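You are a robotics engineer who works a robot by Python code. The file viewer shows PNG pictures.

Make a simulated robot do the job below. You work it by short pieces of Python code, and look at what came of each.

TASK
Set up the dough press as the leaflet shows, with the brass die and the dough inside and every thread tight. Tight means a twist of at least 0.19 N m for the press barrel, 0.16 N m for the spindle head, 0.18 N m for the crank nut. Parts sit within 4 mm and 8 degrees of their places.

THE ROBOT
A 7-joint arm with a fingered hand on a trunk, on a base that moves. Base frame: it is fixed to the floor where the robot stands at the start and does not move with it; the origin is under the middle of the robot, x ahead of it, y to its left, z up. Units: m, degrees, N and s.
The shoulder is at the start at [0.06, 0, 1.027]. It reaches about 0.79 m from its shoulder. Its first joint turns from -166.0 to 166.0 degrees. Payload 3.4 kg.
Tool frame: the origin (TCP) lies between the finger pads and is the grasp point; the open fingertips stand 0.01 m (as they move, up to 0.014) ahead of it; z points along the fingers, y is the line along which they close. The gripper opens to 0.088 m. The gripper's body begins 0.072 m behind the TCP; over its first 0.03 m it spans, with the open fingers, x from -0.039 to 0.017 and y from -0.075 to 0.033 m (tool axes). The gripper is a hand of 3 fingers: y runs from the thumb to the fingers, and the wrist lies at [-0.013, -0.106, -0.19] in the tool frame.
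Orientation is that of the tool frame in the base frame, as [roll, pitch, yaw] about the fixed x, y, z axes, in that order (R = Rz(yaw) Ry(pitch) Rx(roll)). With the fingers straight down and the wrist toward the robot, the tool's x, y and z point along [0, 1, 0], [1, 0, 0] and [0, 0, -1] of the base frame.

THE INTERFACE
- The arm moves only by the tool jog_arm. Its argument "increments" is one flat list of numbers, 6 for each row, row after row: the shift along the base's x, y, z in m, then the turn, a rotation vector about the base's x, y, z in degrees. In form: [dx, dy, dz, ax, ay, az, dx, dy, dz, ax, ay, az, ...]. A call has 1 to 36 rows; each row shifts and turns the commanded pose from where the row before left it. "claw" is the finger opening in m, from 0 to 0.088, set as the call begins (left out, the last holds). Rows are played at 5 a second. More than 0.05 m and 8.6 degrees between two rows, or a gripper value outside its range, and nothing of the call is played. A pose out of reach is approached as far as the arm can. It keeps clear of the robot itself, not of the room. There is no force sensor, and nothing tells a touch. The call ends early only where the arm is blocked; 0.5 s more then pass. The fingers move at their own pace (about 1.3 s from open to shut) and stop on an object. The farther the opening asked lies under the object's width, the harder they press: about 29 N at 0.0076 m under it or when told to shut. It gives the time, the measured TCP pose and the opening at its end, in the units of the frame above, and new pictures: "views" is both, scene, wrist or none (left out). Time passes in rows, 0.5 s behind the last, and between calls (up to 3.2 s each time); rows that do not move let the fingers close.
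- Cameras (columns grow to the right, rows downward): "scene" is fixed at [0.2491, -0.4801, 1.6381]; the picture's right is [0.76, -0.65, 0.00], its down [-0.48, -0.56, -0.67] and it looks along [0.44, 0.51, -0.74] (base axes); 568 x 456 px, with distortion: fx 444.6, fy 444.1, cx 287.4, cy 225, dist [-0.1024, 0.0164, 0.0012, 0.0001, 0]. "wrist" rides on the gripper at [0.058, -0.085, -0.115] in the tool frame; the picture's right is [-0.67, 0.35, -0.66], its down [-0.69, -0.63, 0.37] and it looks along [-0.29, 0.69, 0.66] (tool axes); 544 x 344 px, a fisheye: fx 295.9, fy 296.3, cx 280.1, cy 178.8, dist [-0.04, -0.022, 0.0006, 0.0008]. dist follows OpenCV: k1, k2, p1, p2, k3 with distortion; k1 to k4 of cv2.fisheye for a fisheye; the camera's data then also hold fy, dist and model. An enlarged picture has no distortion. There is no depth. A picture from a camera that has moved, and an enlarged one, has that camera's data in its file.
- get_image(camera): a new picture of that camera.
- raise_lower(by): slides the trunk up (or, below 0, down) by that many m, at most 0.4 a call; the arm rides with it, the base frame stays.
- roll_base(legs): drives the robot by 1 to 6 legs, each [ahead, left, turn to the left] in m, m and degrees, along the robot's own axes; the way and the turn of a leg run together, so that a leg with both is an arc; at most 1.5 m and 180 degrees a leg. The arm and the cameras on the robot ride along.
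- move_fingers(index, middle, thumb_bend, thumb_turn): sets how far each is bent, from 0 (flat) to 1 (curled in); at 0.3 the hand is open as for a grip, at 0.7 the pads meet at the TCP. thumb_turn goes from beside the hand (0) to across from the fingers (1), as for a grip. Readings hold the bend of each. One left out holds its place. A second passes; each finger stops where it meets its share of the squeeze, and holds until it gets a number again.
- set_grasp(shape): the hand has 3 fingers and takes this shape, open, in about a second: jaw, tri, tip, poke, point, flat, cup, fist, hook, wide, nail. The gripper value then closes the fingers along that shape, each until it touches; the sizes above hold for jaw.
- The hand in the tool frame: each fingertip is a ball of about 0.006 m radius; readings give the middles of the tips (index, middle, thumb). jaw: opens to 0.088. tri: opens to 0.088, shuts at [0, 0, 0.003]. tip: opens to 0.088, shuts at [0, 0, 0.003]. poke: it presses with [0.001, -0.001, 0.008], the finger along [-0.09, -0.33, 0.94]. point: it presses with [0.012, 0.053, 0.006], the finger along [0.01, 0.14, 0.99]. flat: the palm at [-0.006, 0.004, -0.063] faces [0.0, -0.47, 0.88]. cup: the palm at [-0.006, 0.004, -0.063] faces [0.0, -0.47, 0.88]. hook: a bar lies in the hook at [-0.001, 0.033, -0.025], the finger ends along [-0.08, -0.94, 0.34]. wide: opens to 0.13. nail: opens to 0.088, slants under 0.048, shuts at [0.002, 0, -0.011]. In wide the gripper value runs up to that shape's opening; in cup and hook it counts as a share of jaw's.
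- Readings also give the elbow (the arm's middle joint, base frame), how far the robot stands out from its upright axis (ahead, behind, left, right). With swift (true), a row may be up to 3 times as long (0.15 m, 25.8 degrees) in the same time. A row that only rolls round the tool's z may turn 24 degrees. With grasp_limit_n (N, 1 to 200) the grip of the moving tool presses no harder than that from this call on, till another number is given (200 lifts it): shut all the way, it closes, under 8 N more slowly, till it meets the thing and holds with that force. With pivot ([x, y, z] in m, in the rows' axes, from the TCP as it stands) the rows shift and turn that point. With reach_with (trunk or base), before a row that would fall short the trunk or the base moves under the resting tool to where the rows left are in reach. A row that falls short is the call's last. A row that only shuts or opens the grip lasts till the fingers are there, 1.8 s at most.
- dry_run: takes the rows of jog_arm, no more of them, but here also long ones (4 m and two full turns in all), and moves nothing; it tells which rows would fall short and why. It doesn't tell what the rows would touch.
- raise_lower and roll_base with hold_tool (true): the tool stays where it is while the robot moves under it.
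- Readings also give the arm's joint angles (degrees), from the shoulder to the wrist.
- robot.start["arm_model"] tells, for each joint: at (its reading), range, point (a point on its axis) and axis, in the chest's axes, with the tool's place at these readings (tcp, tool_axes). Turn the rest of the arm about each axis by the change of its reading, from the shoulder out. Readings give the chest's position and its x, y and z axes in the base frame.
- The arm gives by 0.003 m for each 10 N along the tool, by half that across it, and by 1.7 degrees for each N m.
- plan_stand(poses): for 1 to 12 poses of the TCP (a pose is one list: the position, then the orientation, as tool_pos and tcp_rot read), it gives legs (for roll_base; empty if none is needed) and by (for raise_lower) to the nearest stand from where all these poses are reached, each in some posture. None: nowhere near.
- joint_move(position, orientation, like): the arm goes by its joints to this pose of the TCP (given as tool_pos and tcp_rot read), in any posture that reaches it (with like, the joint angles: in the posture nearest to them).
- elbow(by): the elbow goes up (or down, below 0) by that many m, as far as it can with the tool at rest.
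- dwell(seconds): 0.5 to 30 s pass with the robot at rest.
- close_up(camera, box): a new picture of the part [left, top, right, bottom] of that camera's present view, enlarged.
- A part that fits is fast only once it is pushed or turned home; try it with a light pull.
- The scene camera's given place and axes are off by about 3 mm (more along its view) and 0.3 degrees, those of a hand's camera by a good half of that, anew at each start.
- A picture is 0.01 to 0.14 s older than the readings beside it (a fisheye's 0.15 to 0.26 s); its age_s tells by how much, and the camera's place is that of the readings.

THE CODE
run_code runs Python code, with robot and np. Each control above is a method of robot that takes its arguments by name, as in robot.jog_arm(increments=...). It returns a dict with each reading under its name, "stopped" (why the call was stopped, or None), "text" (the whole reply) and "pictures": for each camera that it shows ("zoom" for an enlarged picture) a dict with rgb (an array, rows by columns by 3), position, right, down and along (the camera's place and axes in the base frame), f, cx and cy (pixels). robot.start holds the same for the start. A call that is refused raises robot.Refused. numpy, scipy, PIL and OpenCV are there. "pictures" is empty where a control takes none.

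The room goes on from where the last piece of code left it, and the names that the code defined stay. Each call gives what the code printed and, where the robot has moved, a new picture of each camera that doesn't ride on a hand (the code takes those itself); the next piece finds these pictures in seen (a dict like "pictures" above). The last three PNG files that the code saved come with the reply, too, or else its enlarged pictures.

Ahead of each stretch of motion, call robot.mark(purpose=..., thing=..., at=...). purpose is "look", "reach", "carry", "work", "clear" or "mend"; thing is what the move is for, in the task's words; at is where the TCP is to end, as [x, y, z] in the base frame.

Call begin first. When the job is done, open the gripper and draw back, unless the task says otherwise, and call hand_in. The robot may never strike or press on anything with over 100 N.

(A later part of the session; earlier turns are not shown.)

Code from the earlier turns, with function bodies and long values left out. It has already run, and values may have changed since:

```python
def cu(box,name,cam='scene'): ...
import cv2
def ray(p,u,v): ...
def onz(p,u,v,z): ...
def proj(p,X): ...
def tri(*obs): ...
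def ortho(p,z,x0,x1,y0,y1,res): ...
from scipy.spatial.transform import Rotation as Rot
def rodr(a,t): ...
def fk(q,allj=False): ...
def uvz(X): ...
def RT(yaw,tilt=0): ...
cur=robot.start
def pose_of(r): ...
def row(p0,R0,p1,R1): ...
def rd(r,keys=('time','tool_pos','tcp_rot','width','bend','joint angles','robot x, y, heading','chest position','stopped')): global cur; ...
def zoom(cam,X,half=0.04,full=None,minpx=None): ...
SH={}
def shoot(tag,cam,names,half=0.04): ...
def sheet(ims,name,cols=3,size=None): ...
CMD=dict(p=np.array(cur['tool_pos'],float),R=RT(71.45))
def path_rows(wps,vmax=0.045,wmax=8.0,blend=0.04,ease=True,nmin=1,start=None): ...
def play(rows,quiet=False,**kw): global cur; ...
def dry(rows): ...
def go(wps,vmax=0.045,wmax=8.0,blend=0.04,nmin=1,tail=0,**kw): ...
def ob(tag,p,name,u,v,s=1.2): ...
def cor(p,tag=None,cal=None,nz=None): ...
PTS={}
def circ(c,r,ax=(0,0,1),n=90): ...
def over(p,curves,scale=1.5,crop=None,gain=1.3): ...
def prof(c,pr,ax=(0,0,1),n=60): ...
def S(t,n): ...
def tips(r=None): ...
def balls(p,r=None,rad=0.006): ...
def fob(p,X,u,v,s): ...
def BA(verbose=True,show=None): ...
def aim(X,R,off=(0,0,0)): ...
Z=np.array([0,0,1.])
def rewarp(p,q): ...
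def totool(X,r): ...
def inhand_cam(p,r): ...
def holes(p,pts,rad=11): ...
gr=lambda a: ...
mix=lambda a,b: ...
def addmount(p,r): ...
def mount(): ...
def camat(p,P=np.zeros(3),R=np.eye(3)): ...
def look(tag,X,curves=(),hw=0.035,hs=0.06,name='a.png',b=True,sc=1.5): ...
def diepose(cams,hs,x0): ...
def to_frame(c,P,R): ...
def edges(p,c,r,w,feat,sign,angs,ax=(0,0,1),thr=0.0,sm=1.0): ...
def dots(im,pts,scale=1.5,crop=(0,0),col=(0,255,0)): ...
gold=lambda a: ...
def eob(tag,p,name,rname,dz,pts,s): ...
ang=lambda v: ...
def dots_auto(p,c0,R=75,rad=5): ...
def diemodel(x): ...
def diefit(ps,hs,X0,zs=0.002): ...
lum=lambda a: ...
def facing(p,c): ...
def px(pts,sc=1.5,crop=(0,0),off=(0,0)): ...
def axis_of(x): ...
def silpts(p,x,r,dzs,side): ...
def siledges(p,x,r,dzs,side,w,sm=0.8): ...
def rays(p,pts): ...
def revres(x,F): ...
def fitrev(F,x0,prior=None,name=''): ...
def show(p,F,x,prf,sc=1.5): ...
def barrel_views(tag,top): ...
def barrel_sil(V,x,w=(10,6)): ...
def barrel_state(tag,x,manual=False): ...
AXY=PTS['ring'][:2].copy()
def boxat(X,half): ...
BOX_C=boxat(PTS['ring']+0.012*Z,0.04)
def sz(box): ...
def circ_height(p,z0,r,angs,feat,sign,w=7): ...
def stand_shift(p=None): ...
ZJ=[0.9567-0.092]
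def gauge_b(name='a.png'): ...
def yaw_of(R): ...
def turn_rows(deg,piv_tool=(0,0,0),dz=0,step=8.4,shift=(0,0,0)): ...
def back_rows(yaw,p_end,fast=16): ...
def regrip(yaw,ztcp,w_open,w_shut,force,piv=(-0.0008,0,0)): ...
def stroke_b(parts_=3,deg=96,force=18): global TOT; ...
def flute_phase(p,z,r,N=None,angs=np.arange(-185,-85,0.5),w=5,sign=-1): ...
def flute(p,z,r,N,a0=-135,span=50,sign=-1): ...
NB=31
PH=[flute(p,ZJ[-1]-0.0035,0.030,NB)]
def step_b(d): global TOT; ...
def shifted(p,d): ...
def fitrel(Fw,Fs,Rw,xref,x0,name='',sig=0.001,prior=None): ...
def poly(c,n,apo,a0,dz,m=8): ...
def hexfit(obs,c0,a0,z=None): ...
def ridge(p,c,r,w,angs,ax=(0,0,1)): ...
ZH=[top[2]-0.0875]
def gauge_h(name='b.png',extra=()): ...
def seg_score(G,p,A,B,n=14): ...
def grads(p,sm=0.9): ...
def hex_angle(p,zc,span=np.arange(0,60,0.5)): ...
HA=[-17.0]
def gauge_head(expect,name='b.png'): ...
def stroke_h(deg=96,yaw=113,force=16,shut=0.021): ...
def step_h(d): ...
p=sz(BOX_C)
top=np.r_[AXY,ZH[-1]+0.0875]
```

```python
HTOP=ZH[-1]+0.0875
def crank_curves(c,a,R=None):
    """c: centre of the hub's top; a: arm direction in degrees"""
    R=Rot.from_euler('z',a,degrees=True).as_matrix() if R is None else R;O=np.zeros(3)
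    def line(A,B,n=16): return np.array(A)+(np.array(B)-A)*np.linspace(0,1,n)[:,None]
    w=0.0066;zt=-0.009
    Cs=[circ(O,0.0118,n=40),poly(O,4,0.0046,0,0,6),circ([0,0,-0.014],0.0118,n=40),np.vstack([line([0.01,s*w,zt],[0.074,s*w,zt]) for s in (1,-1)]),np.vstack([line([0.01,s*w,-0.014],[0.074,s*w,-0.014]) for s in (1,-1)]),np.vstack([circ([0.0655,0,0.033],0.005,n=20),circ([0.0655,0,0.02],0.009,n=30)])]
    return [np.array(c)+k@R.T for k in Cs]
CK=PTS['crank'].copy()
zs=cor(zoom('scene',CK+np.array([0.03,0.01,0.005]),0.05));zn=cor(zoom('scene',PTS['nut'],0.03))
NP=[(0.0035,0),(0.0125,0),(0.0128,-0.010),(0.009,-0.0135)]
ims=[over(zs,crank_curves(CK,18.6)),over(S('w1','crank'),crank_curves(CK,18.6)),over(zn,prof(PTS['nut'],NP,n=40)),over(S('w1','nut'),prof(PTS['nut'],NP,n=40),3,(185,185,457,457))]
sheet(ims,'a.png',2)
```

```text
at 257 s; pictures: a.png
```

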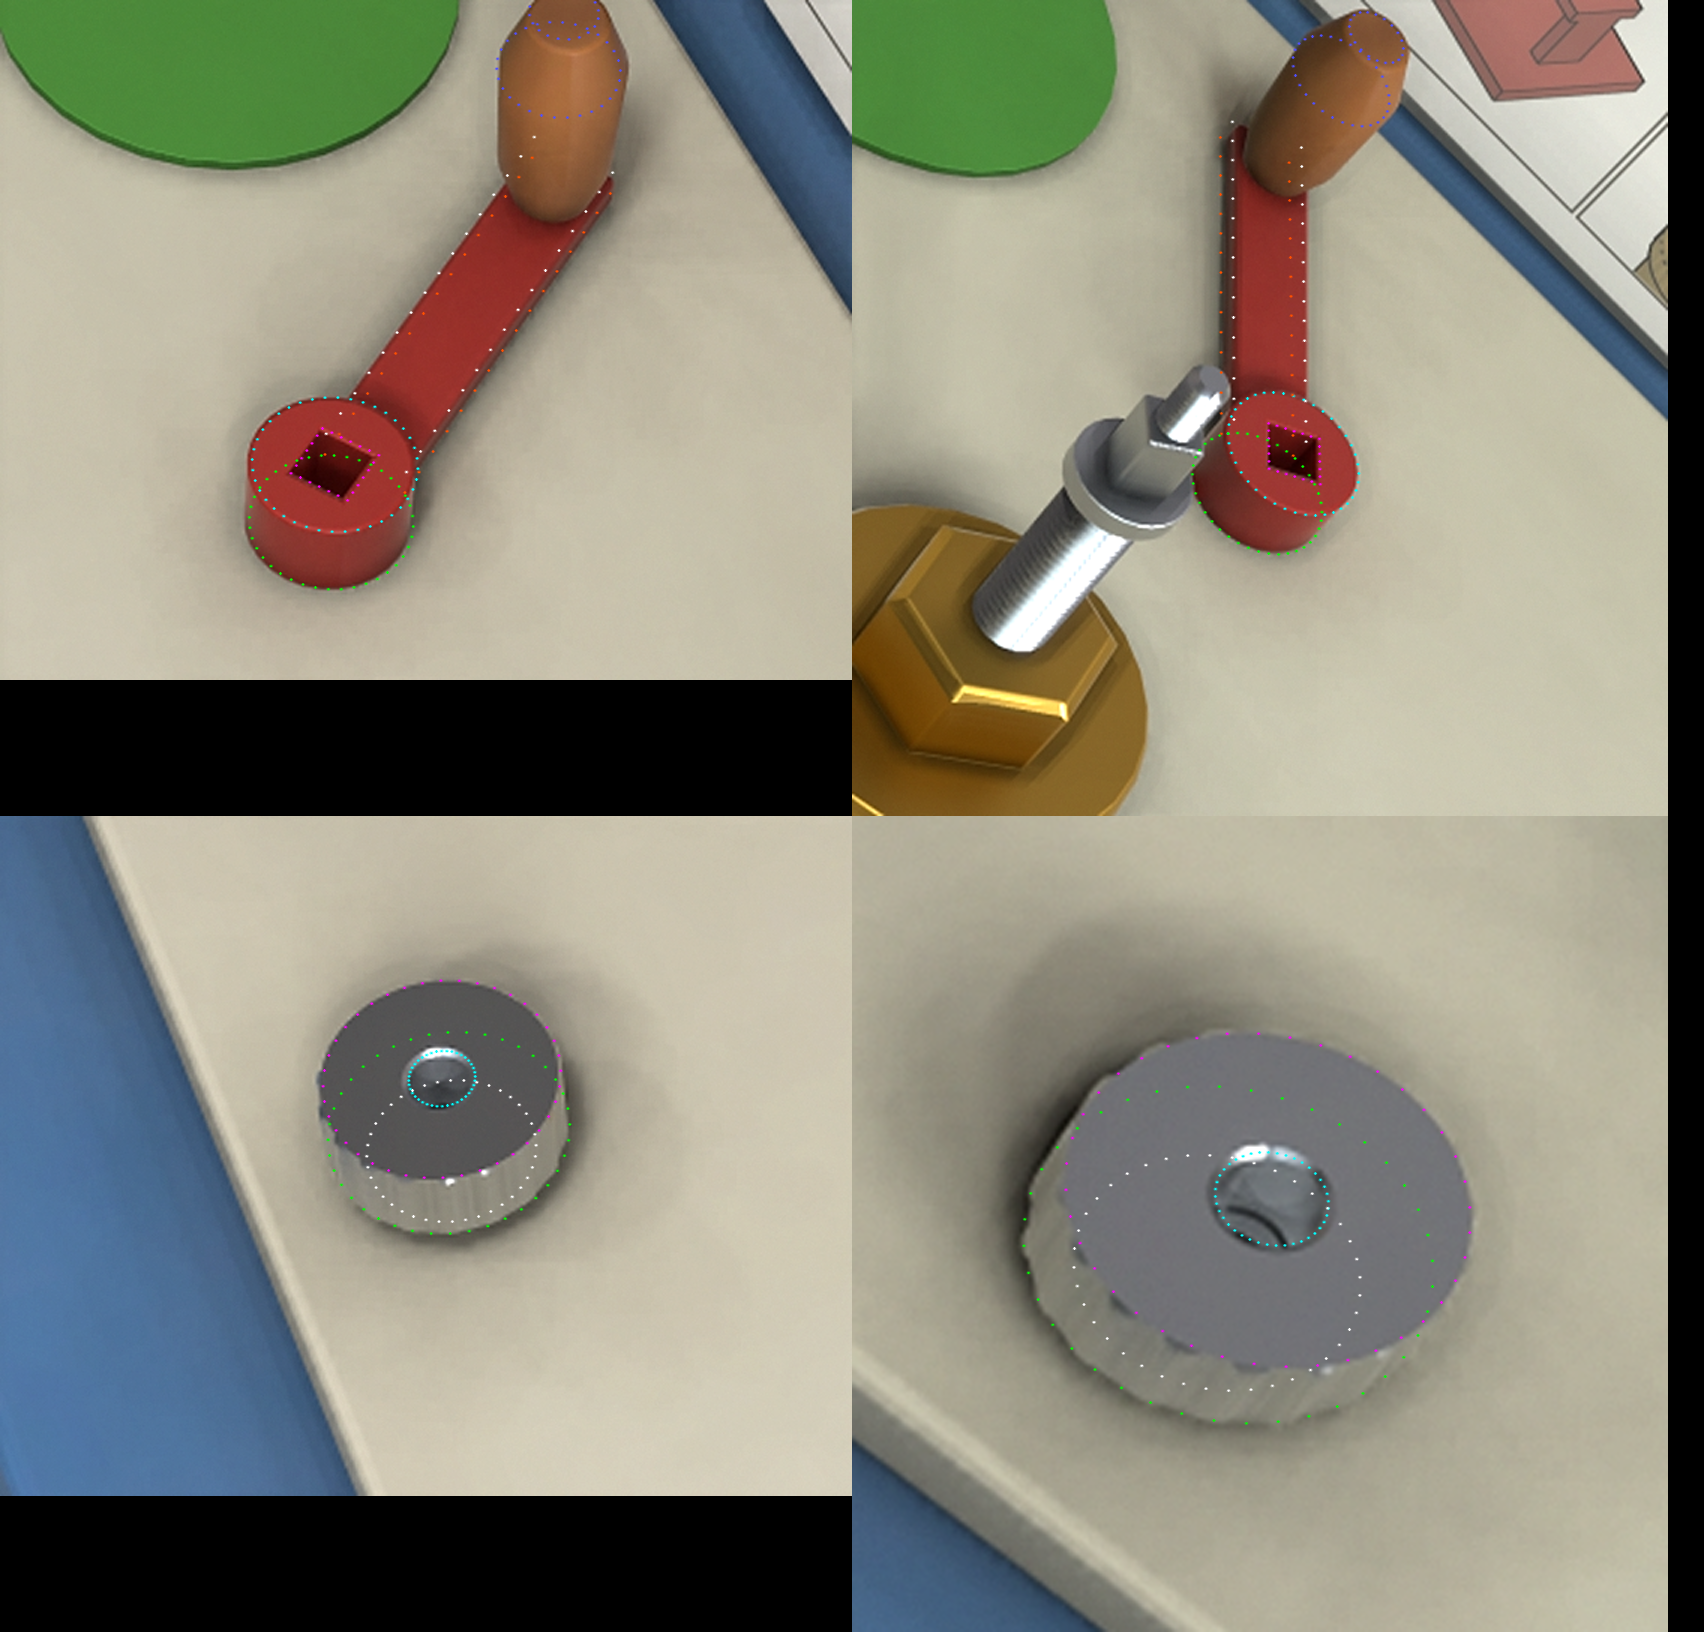

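```python
robot.mark(purpose='clear',thing='spindle head',at=[float(AXY[0]),float(AXY[1]),1.07])
play([[0]*6],claw=0.046)
def RTt(yaw,t): return RT(yaw)@Rot.from_euler('x',t,degrees=True).as_matrix()
BIAS=np.array([0.0008,-0.0005,-0.0035])
RC=RTt(108.2,-4);GC=(-0.002,0,0.0027)
g=aim(CK+0.010*Z,RC,GC)
c0=np.r_[AXY-BIAS[:2],0]
wps=[(c0+0.99*Z,RT(45)),(c0+1.075*Z,RT(68)),(np.array([0.86,0.11,1.07]),RT(82)),(g[0]+np.array([0,0,0.07]),RC),g]
rows=path_rows(wps,vmax=0.04,blend=0.02);dry(rows)
robot.mark(purpose='reach',thing='crank',at=[float(v) for v in g[0]-0.014*Z])
play(rows)
look('w40',CK+0.004*Z,crank_curves(CK,18.2),hw=0.04,hs=0.05)
```

```text
{'time': 258.3, 'tool_pos': [0.9694, 0.1769, 0.9682], 'tcp_rot': [-179.8, 0.5, 12.5], 'width': 0.0448, 'bend': [0.49, 0.49, 0.5, 1.0], 'fingertips': [[0.0046, 0.0294, 0.0037], [-0.0092, 0.0289, 0.0034], [0.0004, -0.0302, 0.0024]], 'joint angles': [-24.2, 70.1, -41.2, 36.6, 4.0, 65.6, 69.8], 'stopped': None}
   meas-cmd mm [ 0.4  0.3 -4.1] deg [0.09 0.53 0.5 ] w 0.0448 t 258.3
22 every row is in reach
{'time': 263.3, 'tool_pos': [0.6859, -0.0405, 0.7981], 'tcp_rot': [175.9, 0.0, 108.5], 'width': 0.0451, 'bend': [0.49, 0.49, 0.5, 1.0], 'fingertips': [[0.0046, 0.0294, 0.0037], [-0.0092, 0.0289, 0.0034], [0.0004, -0.0302, 0.0024]], 'joint angles': [56.5, 67.0, 14.2, 72.8, 40.1, 46.9, -117.5], 'stopped': None}
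   meas-cmd mm [-0.9  0.4 -3.9] deg [ 0.03 -0.09  0.3 ] w 0.0451 t 263.3
   cam-cmd mm [-1.3  0.2 -2.6] [-0.09 -0.17  0.16]
at 263 s; pictures: scene, a.png
```

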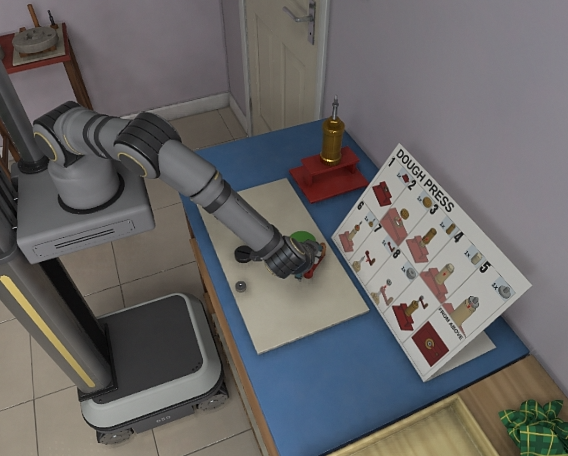

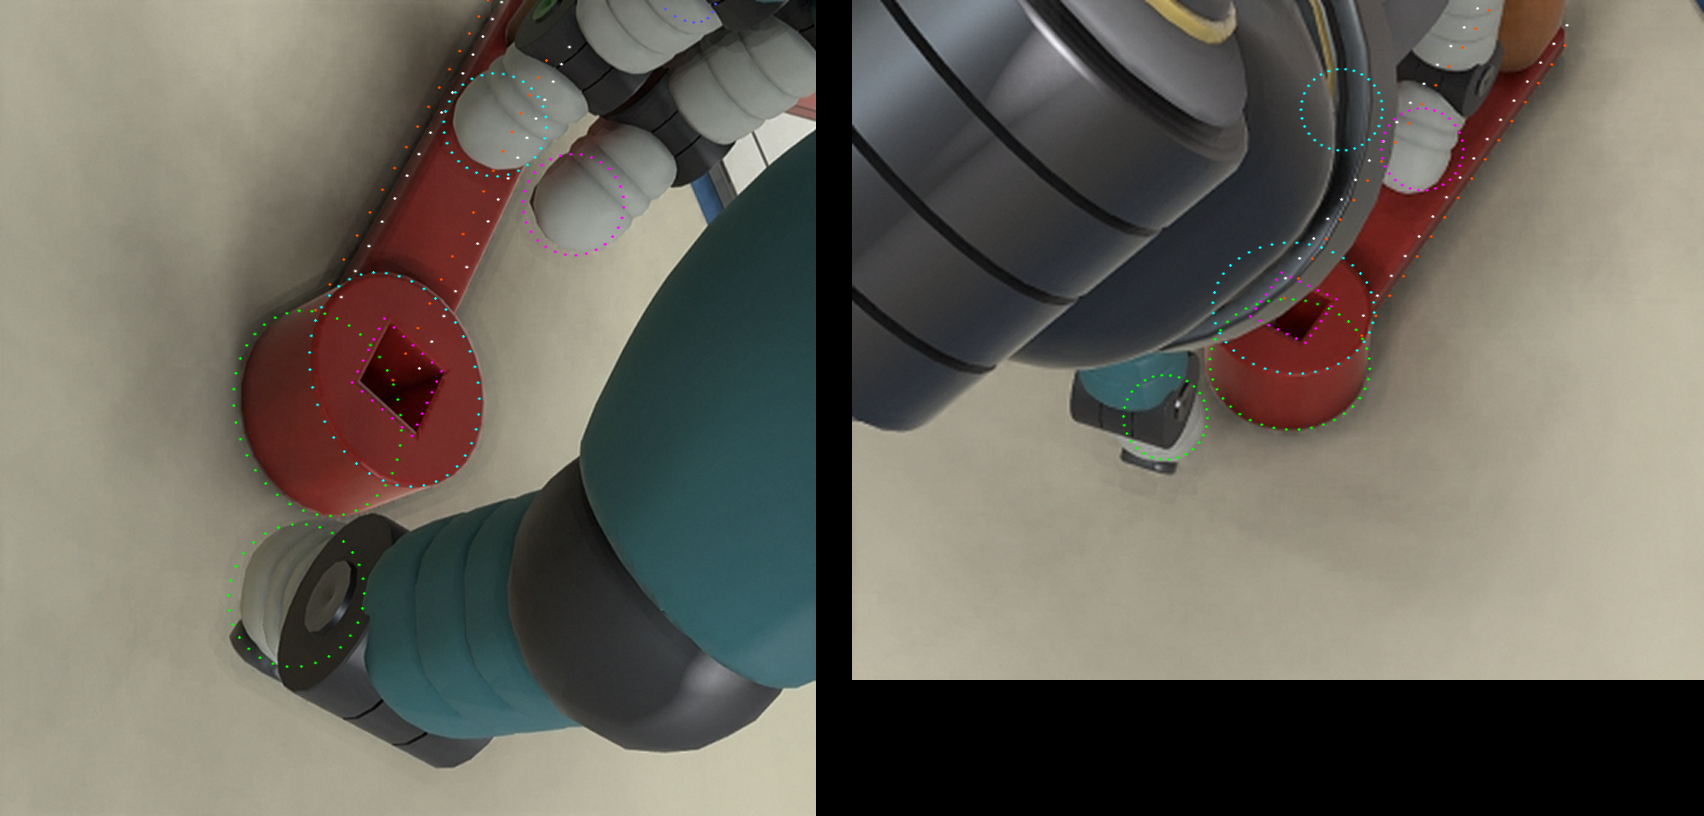

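```python
import inspect
look('w41',CK,crank_curves(CK,18.2),0.04,0.06)
print(cur['text'] if 'text' in cur else cur)
```

```text
cam-cmd mm [-1.3  0.2 -2.6] [-0.09 -0.16  0.16]
time: 263.3
tool_pos: [0.6859, -0.0405, 0.7981]
tcp_rot: [175.9, 0.0, 108.5]
width: 0.0451
shape: jaw
bend: [0.49, 0.49, 0.5, 1.0]
fingertips: [[0.0046, 0.0294, 0.0037], [-0.0092, 0.0289, 0.0034], [0.0004, -0.0302, 0.0024]]
joint angles: [56.5, 67.0, 14.2, 72.8, 40.1, 46.9, -117.5]
elbow: [0.4507, 0.1077, 1.1845]
joints allow a turn about the tool's z of: [200.0, -40.0]
trunk travel left (down, up): [-0.588, 0.002]
robot x, y, heading: [0.3232, 0.3696, -18.6]
stands out: [0.529, 0.274, 0.268, 0.402]
chest position: [0.3203, 0.3676, 1.1151]
chest axes: [[0.948, -0.3184, 0.0002], [0.3184, 0.948, 0.0002], [-0.0003, -0.0001, 1.0]]
at 263 s; pictures: a.png
```

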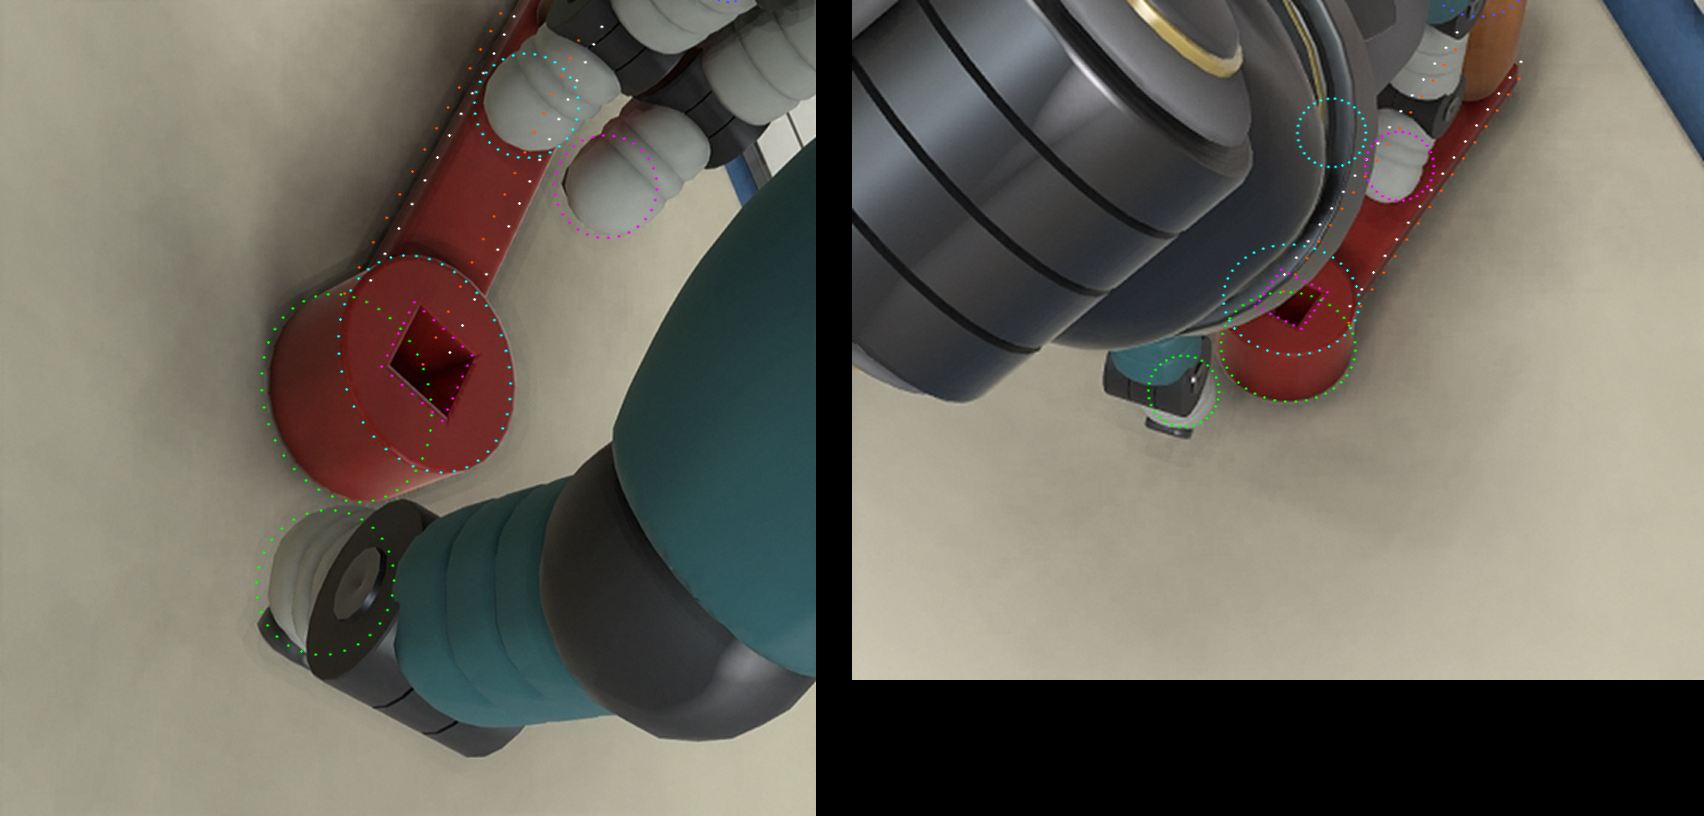

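```python
p=cor(SH['w41','w']);P,R=pose_of(cur)
pt=camat(SH['w41','w'],CMD['p']+np.array([-0.001,0.0003,-0.0033]),CMD['R'])
red=lambda im:im[...,0]-im[...,1]
E1=edges(pt,CK,0.0118,7,red,-1,np.arange(-110,-10,5))
E2=edges(pt,CK-0.014*Z,0.0118,8,red,-1,np.arange(80,200,5))
im=over(pt,crank_curves(CK,18.2)[:3]);dots(im,E1);dots(im,E2,col=(255,255,0));sheet([im],'a.png')
x=fitrev([(pt,'rim',0.0118,0,E1),(pt,'rim',0.0118,-0.014,E2)],np.r_[CK,0,0],prior=lambda x:np.r_[(x[2]-CK[2])/0.0003,x[3]/0.001,x[4]/0.001])
print((x[:3]-CK)*1e3, RC.T@(x[:3]-CK)*1e3)
```

```text
at [ 0.6896 -0.0439  0.7839] tilt deg [ 0.   -0.01] sd [0.28 0.1  0.35] [0.06 0.06] res mm [-0.03, -0.04]
[ 1.2692312  -0.62564489 -1.90616561] [-0.99077038  0.87489493  1.97199889]
at 263 s; pictures: a.png
```

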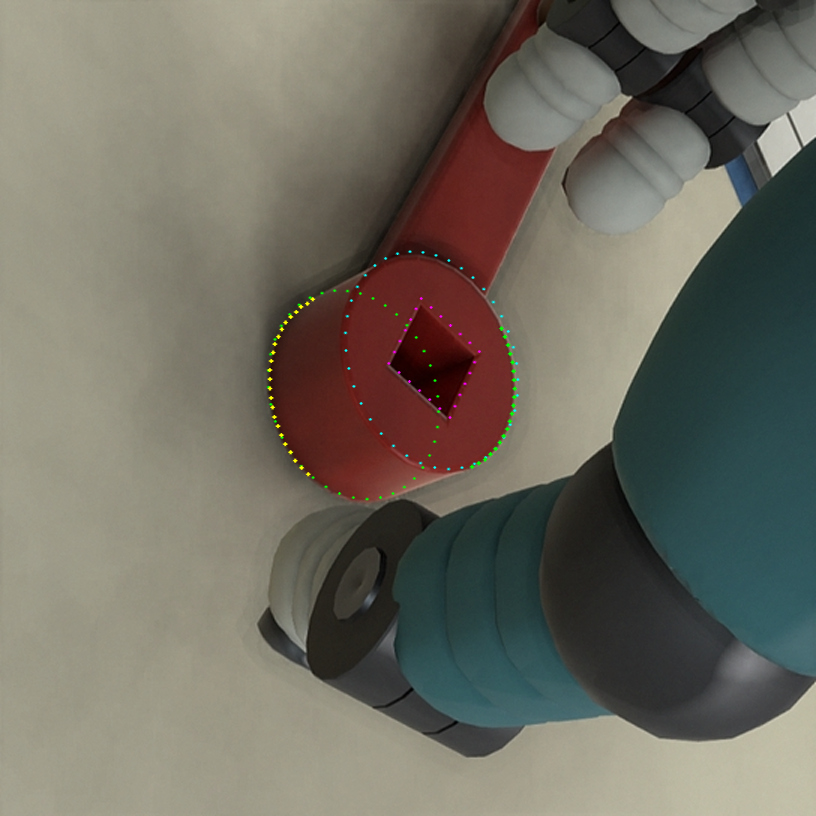

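```python
BIAS=np.array([-0.001,0.0003,-0.0033])
tg=aim(CK+np.array([0.0003,-0.0001,-0.004]),RC,GC)
print(tg[0],(tg[0]-CMD['p'])*1e3)
robot.mark(purpose='reach',thing='crank',at=[float(v) for v in tg[0]+BIAS])
go([tg],vmax=0.008,claw=0.038)
look('w42',CK,crank_curves(CK,18.2),0.04,0.06)
```

```text
[ 0.68886122 -0.04181203  0.78779632] [  2.1  -0.9 -14.2]
{'time': 264.2, 'tool_pos': [0.6877, -0.0421, 0.7836], 'tcp_rot': [175.9, 0.0, 108.4], 'width': 0.0374, 'bend': [0.53, 0.53, 0.52, 1.0], 'fingertips': [[0.0047, 0.0226, 0.0033], [-0.0089, 0.025, 0.0033], [0.0004, -0.0252, 0.0017]], 'joint angles': [56.1, 69.7, 14.1, 70.3, 39.9, 46.6, -117.7], 'stopped': None}
   meas-cmd mm [-1.2 -0.3 -4.2] deg [ 0.03 -0.09  0.2 ] w 0.0374 t 264.2
   cam-cmd mm [-0.5  0.4 -3.6] [ 0.06 -0.1   0.13]
at 264 s; pictures: scene, a.png
```

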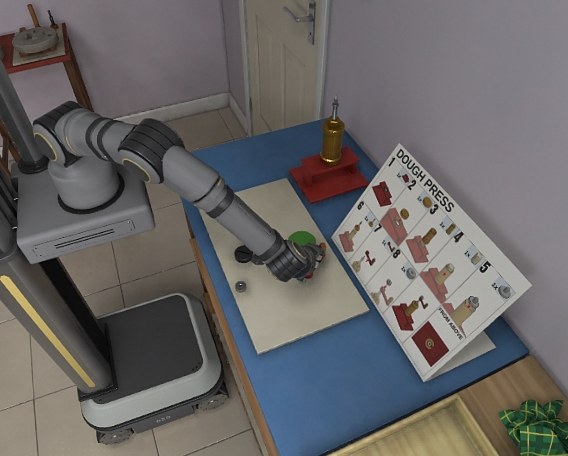

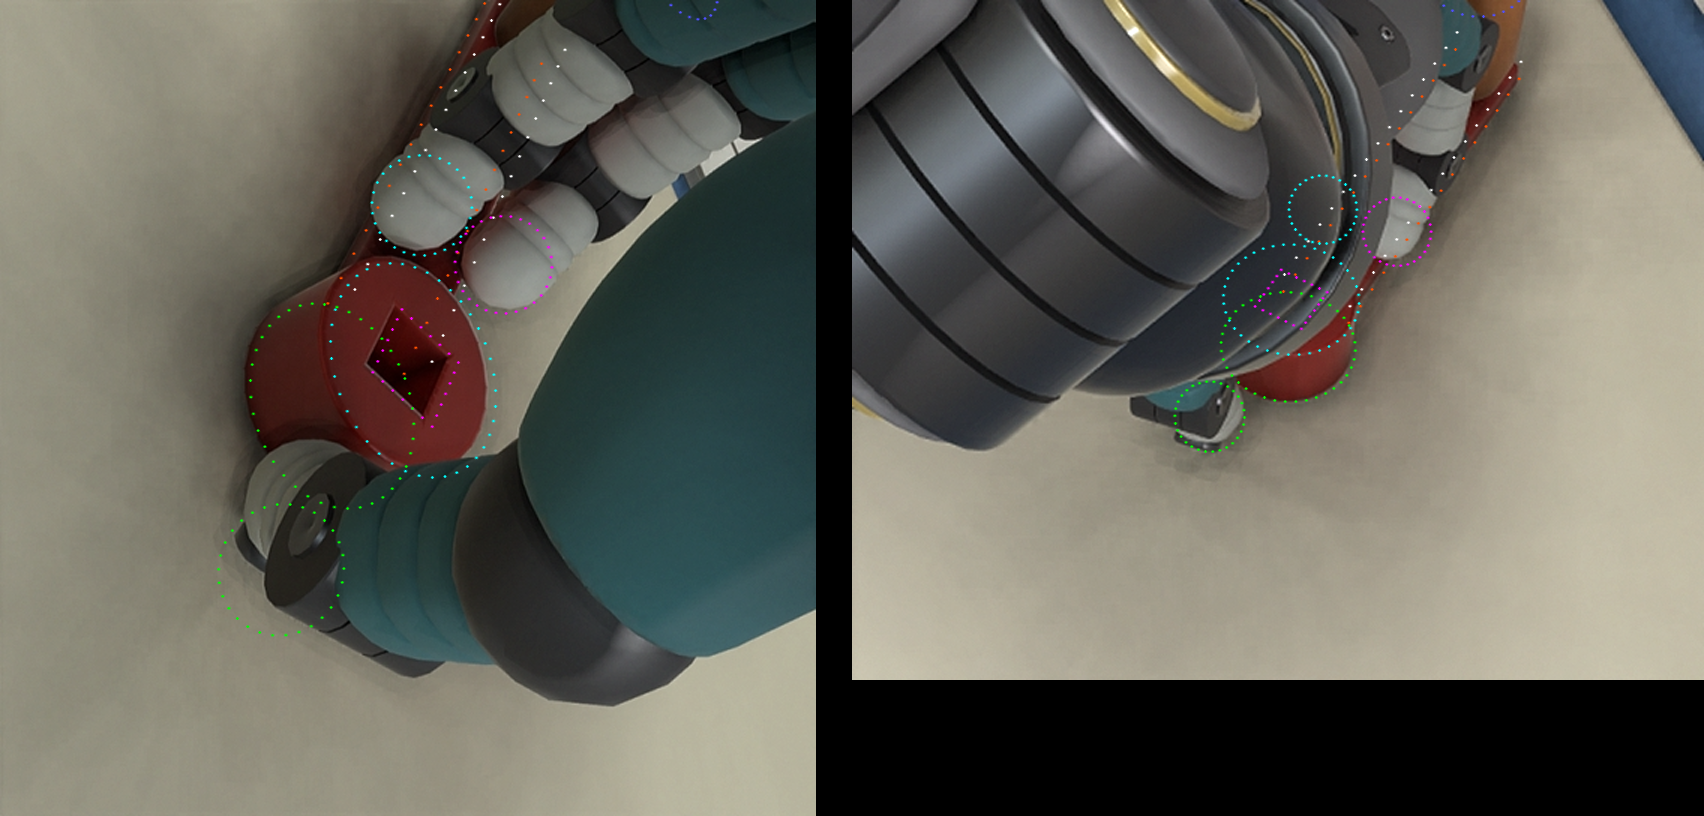

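```python
play([[0]*6],claw=0.013,grasp_limit_n=15)
look('w43',CK,crank_curves(CK,18.2),0.04,0.08)
```

```text
{'time': 265.4, 'tool_pos': [0.6875, -0.0421, 0.784], 'tcp_rot': [175.8, 0.0, 108.3], 'width': 0.0195, 'bend': [0.63, 0.62, 0.62, 1.0], 'fingertips': [[0.0066, 0.014, 0.0029], [-0.0085, 0.0146, 0.002], [-0.0003, -0.014, 0.0026]], 'joint angles': [56.1, 69.7, 14.2, 70.3, 40.0, 46.7, -117.7], 'stopped': None}
   meas-cmd mm [-1.4 -0.3 -3.8] deg [ 0.06 -0.19  0.1 ] w 0.0195 t 265.4
   cam-cmd mm [-0.8  0.3 -3.5] [ 0.1  -0.21  0.1 ]
at 265 s; pictures: scene, a.png
```

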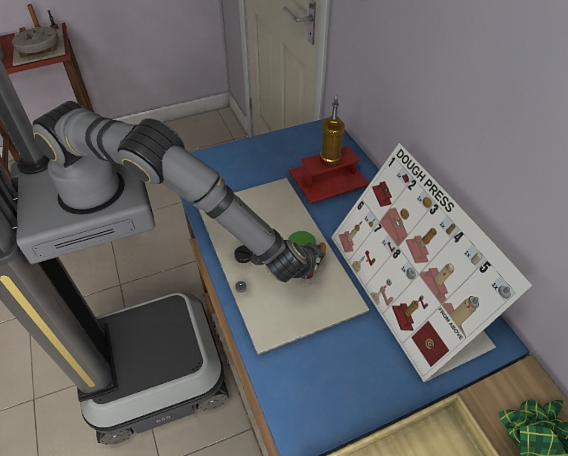

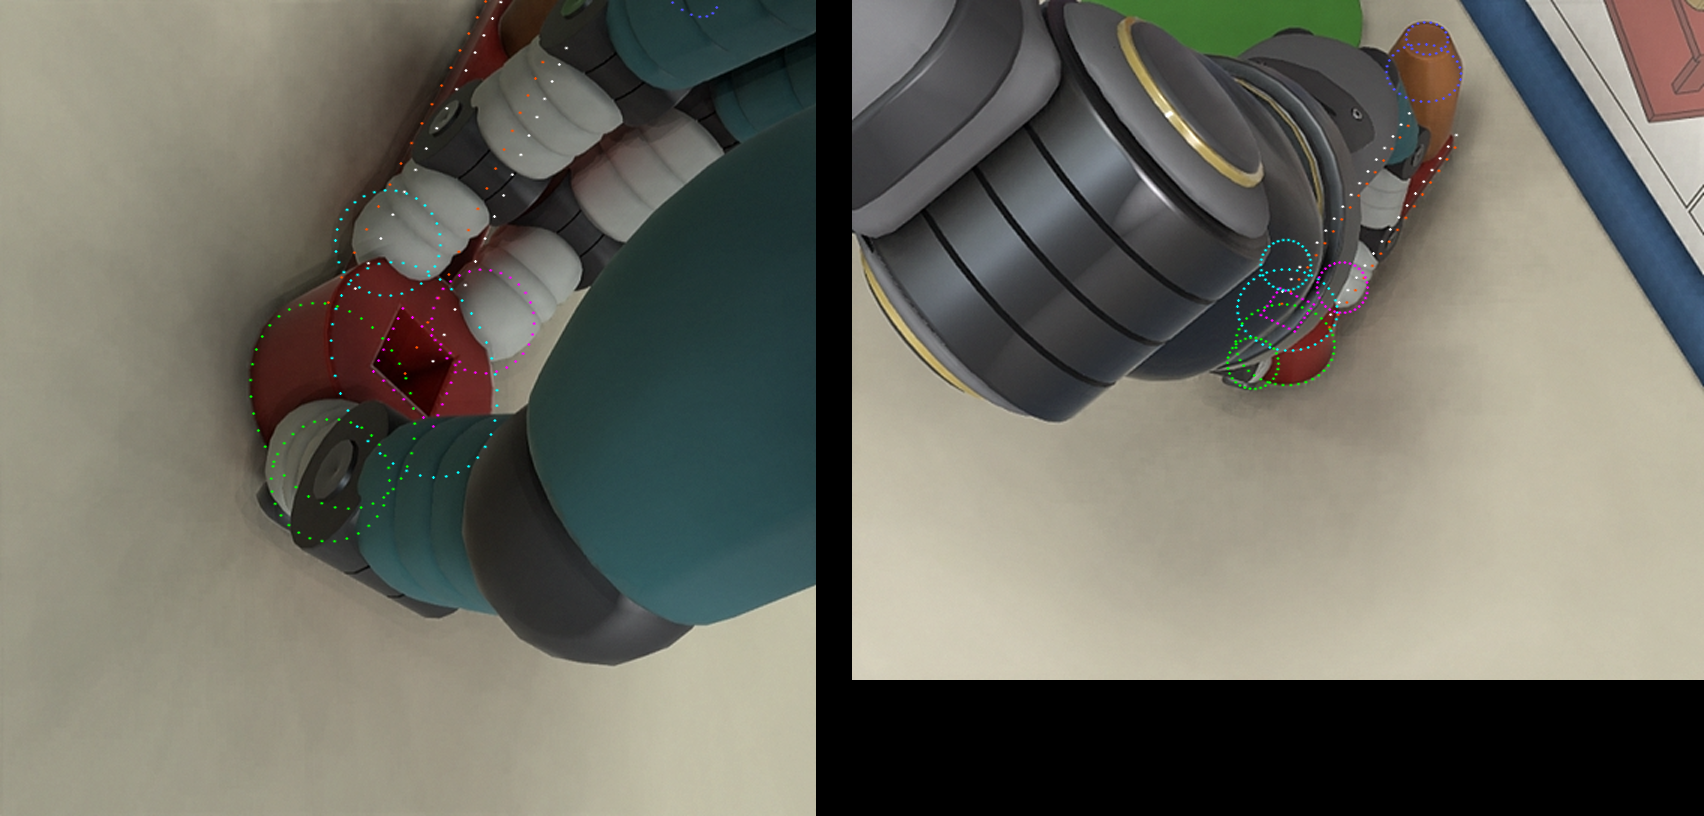

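```python
P0=CMD['p'].copy()
HUB_T=RC.T@(CK-(P0+np.array([-0.001,0.0,-0.0036])))   # hub top centre in the tool frame
RCK_T=RC.T@Rot.from_euler('z',18.2,degrees=True).as_matrix()
print(HUB_T)
robot.mark(purpose='carry',thing='crank',at=[0.9683,0.1755,1.06])
go([(P0+0.03*Z,RC)],vmax=0.012)
P,R=pose_of(cur)
c=P+R@HUB_T
look('w44',c,crank_curves(c,0,R@RCK_T),0.06,0.09)
```

```text
[-0.00152631  0.00014029 -0.00160069]
{'time': 266.7, 'tool_pos': [0.6865, -0.0422, 0.814], 'tcp_rot': [175.9, 0.1, 108.3], 'width': 0.0199, 'bend': [0.62, 0.61, 0.61, 1.0], 'fingertips': [[0.0051, 0.0149, 0.0022], [-0.0101, 0.0158, 0.0027], [-0.0003, -0.014, 0.0026]], 'joint angles': [55.1, 64.5, 12.4, 73.4, 41.7, 48.3, -116.8], 'stopped': None}
   meas-cmd mm [-2.4 -0.4 -3.8] deg [-0.06 -0.13  0.1 ] w 0.0199 t 266.7
   cam-cmd mm [ 0.2 -0.8 -4.4] [-0.03 -0.1   0.11]
at 267 s; pictures: scene, a.png
```

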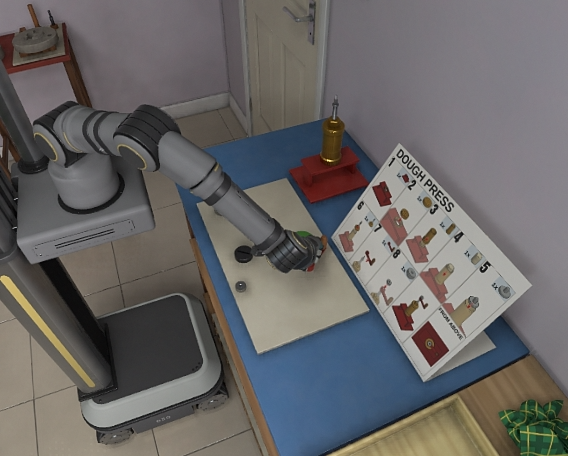

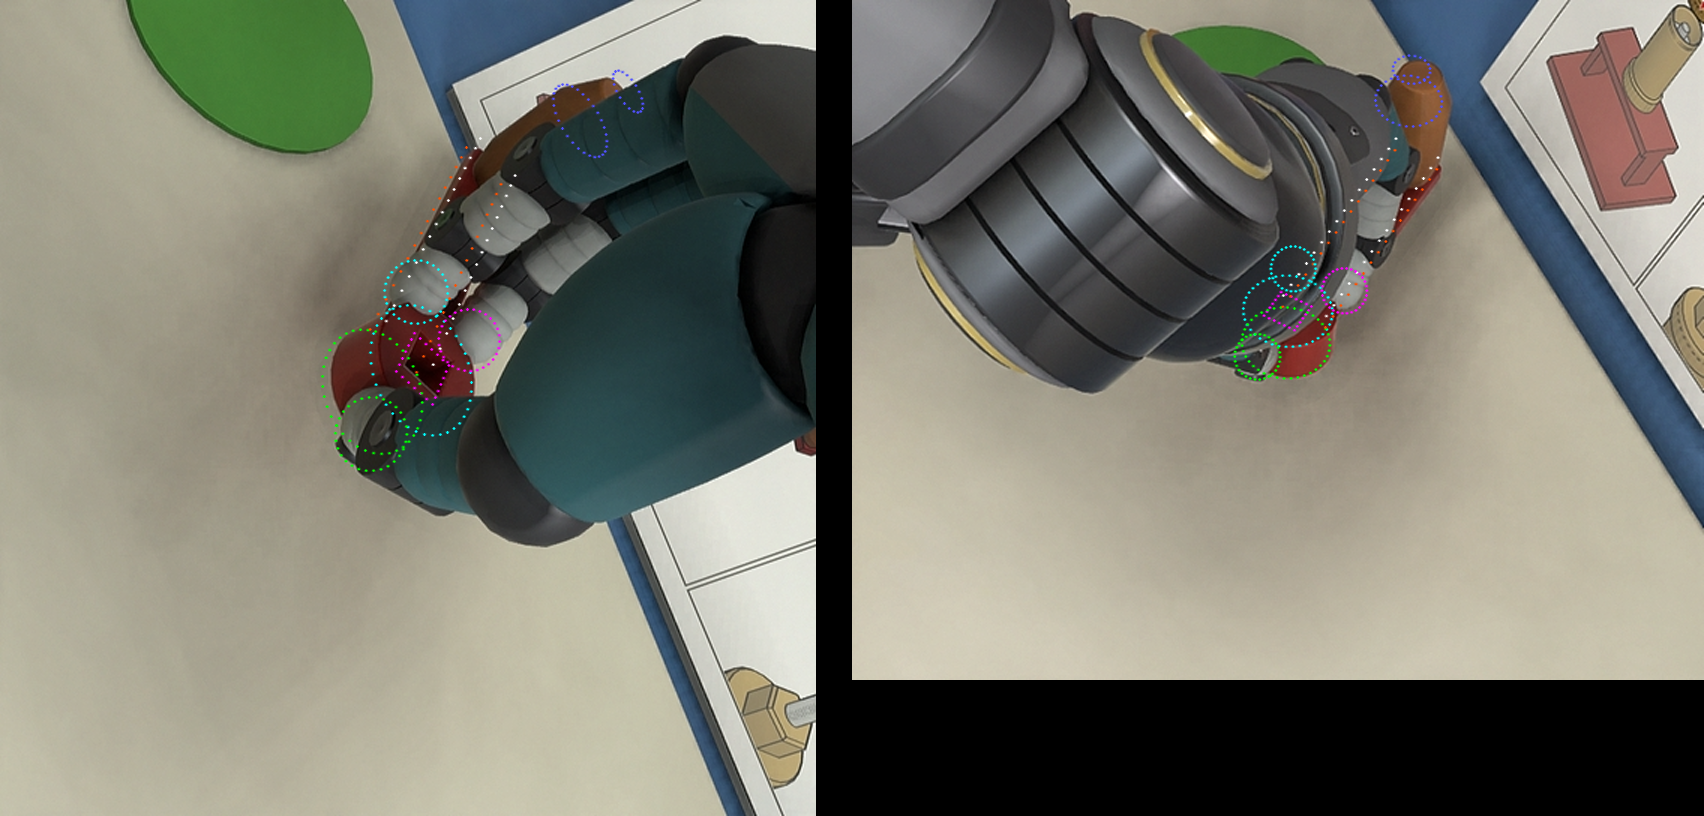

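```python
def wz(Xt,half):
    full=robot.get_image(camera='wrist')['pictures']['wrist'];ft=camat(full);ft2=dict(full);ft2.update({k:ft[k] for k in('position','right','down','along')})
    c=proj(ft2,np.array(Xt,float))[0];h=full['f']*half/np.linalg.norm(Xt-ft2['position']);H,W=full['rgb'].shape[:2]
    box=[int(round(b)) for b in (max(0,c[0]-h),max(0,c[1]-h),min(W,c[0]+h),min(H,c[1]+h))]
    return robot.close_up(camera='wrist',box=box)['pictures']['zoom']
z0=SH['w43','w'];z1=wz(HUB_T,0.028);z2=wz(HUB_T+RCK_T@np.array([0.06,0,0.01]),0.04)
print([ (k,z1[k]) for k in ('f','cx','cy')],z1['rgb'].shape, z0['f'],z0['cx'],z0['cy'],z0['right'],z1['right'],z2['right'])
cv=crank_curves(HUB_T,0,RCK_T)
sheet([over(camat(z),cv) for z in (z0,z1,z2)],'a.png',2)
```

```text
[('f', 1389.2), ('cx', 316.1), ('cy', -0.9)] (544, 544, 3) 938.8 307.9 62.8 [ 0.4945 -0.5427  0.6789] [ 0.496  -0.5411  0.6791] [ 0.496  -0.5411  0.6791]
at 267 s; pictures: a.png
```

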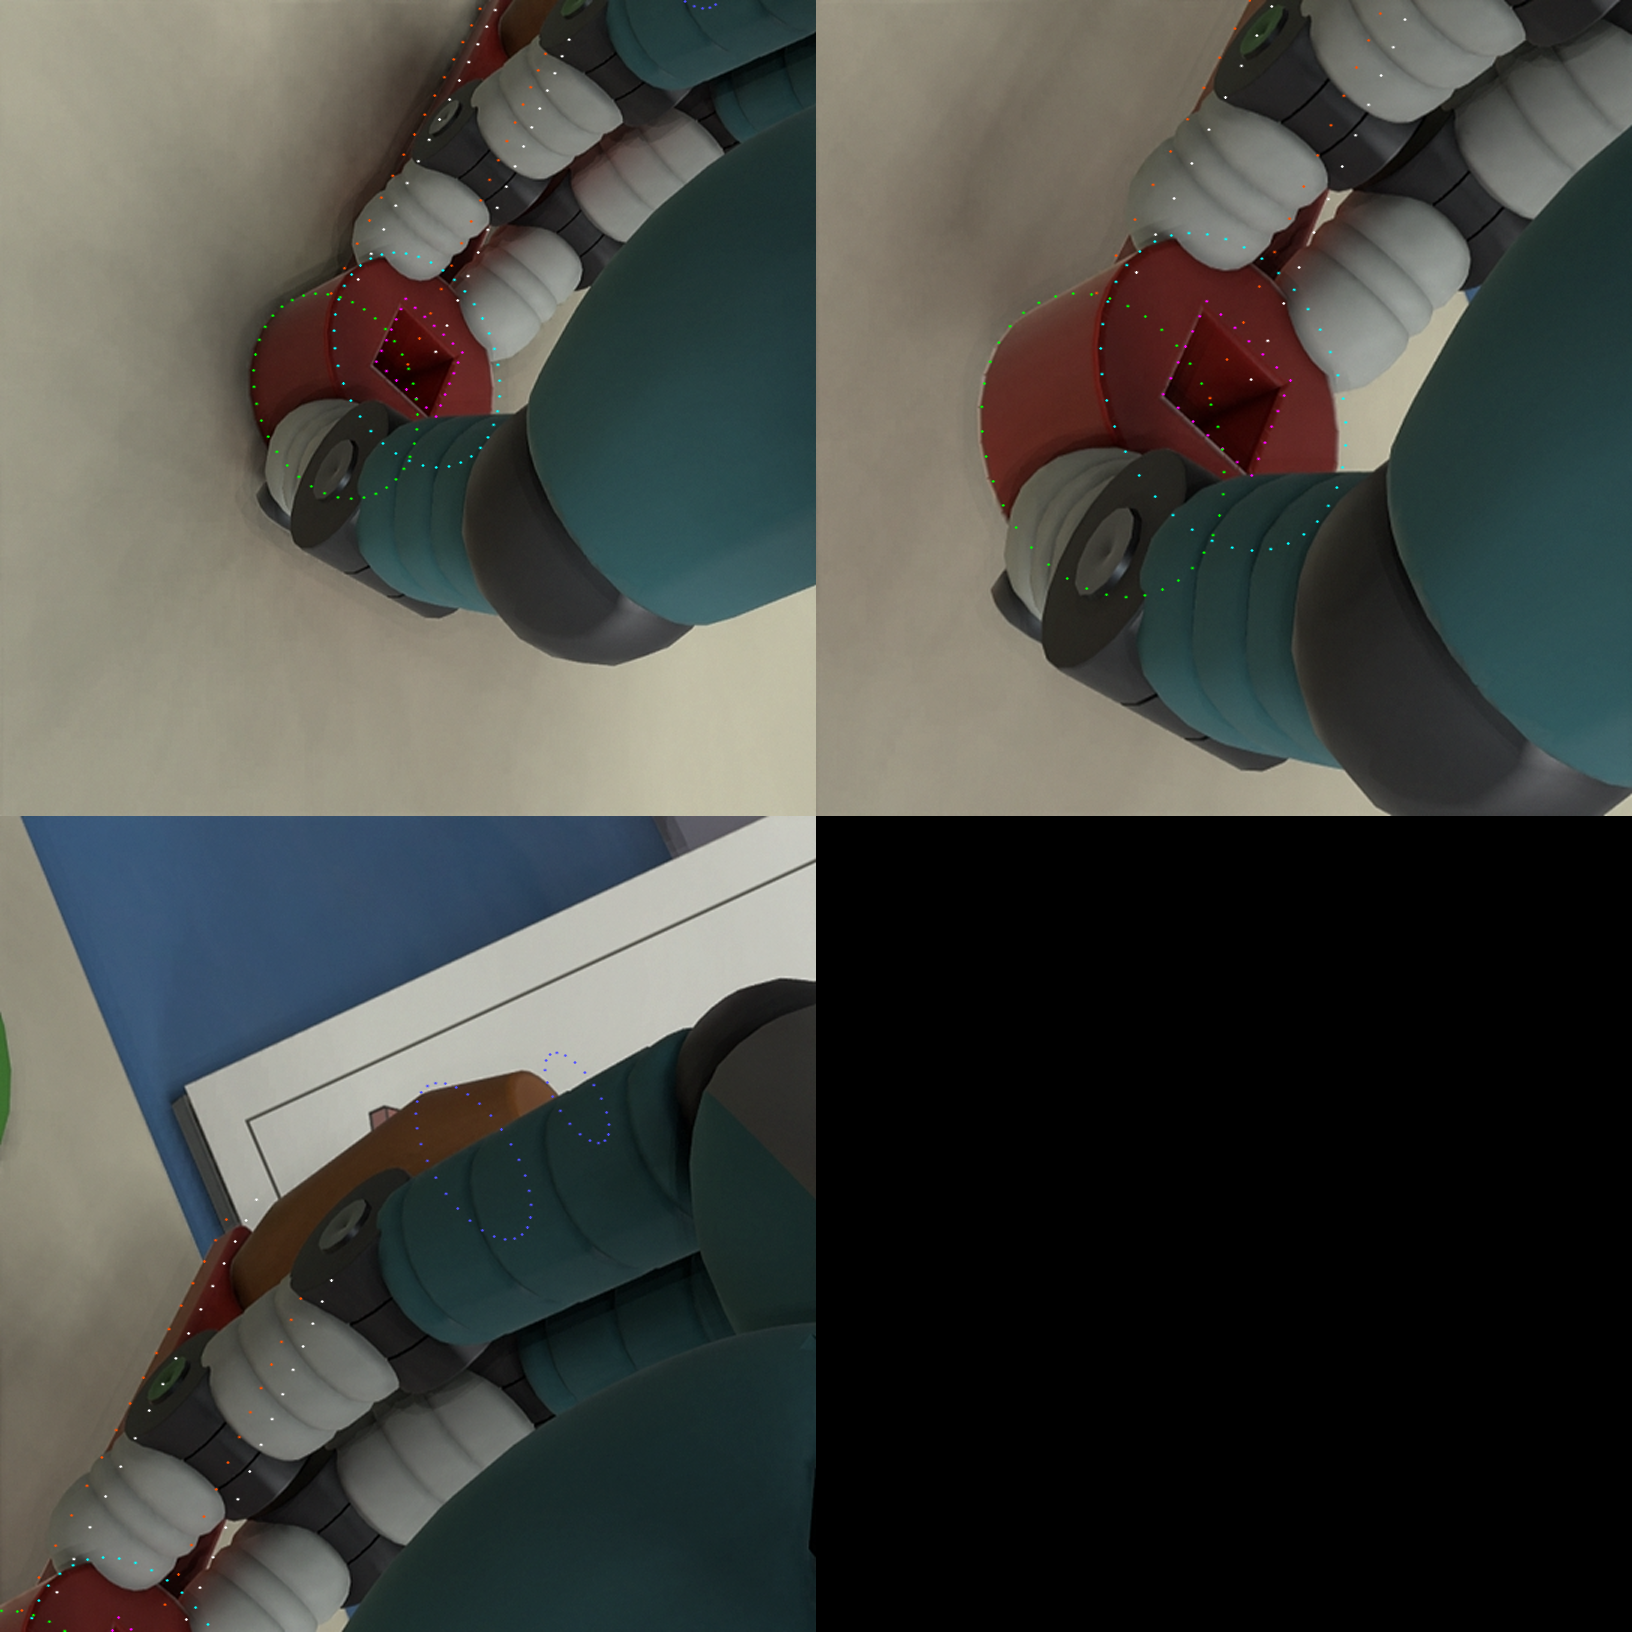

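```python
print({k:np.round(v,3).tolist() for k,v in PTS.items()})
f0=SH['w43','full']['rgb'];f1=SH['w44','full']['rgb']
ft=camat(SH['w44','full']);c=proj(ft,HUB_T+RCK_T@np.array([0.0655,0,0.015]))[0].astype(int);print(c)
crop=lambda f:cv2.resize(np.clip(f[max(0,c[1]-45):c[1]+55,c[0]-55:c[0]+45]*1.6,0,255).astype(np.uint8),None,fx=7,fy=7,interpolation=cv2.INTER_CUBIC)
sheet([crop(f0),crop(f1)],'a.png',2)
for t in (0,1,2,3,4):
    Rr=RCK_T@Rot.from_euler('y',t,degrees=True).as_matrix()
    print(t,(proj(ft,HUB_T+Rr@np.array([0.0655,0,0.033]))[0]-[c[0]-55,max(0,c[1]-45)])*7)
BIAS=np.array([0.001,-0.0003,-0.0036])
RP=RTt(73.2,-1)
tg=aim(np.r_[AXY,1.0414+0.014+0.008],RP,HUB_T)
wps=[(np.array([0.72,0.01,0.93]),RTt(100,-3.5)),(np.array([0.88,0.125,1.075]),RTt(80,-1.5)),(tg[0]+0.006*Z,RP),tg]
rows=path_rows(wps,vmax=0.04);dry(rows);print(tg[0])
```

```text
{'barrel': [0.644, 0.178, 0.883], 'black': [0.606, 0.101, 0.785], 'crank': [0.688, -0.043, 0.786], 'die': [0.538, -0.098, 0.786], 'dieA': [0.536, -0.082, 0.786], 'dough': [0.72, 0.107, 0.83], 'knob': [0.75, -0.022, 0.819], 'nut': [0.543, 0.027, 0.785], 'piston': [0.76, 0.247, 0.8], 'ring': [0.968, 0.175, 0.847], 'stud': [0.616, -0.01, 0.874], 'die2': [0.637, -0.092, 0.786], 'die10': [0.97, 0.177, 0.868], 'die12': [0.968, 0.175, 0.859], 'FL': [1.049, 0.186, 0.837], 'FR': [1.031, 0.122, 0.837], 'NL': [0.905, 0.228, 0.837], 'NR': [0.887, 0.165, 0.836]}
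[319 151]
0 [537.62043912 228.24731091]
1 [528.51014924 231.18532783]
2 [519.37589774 234.25848761]
3 [510.21922762 237.46434513]
4 [501.04164159 240.80050876]
14 every row is in reach
[0.96759587 0.17724501 1.06539711]
at 267 s; pictures: scene, a.png
```

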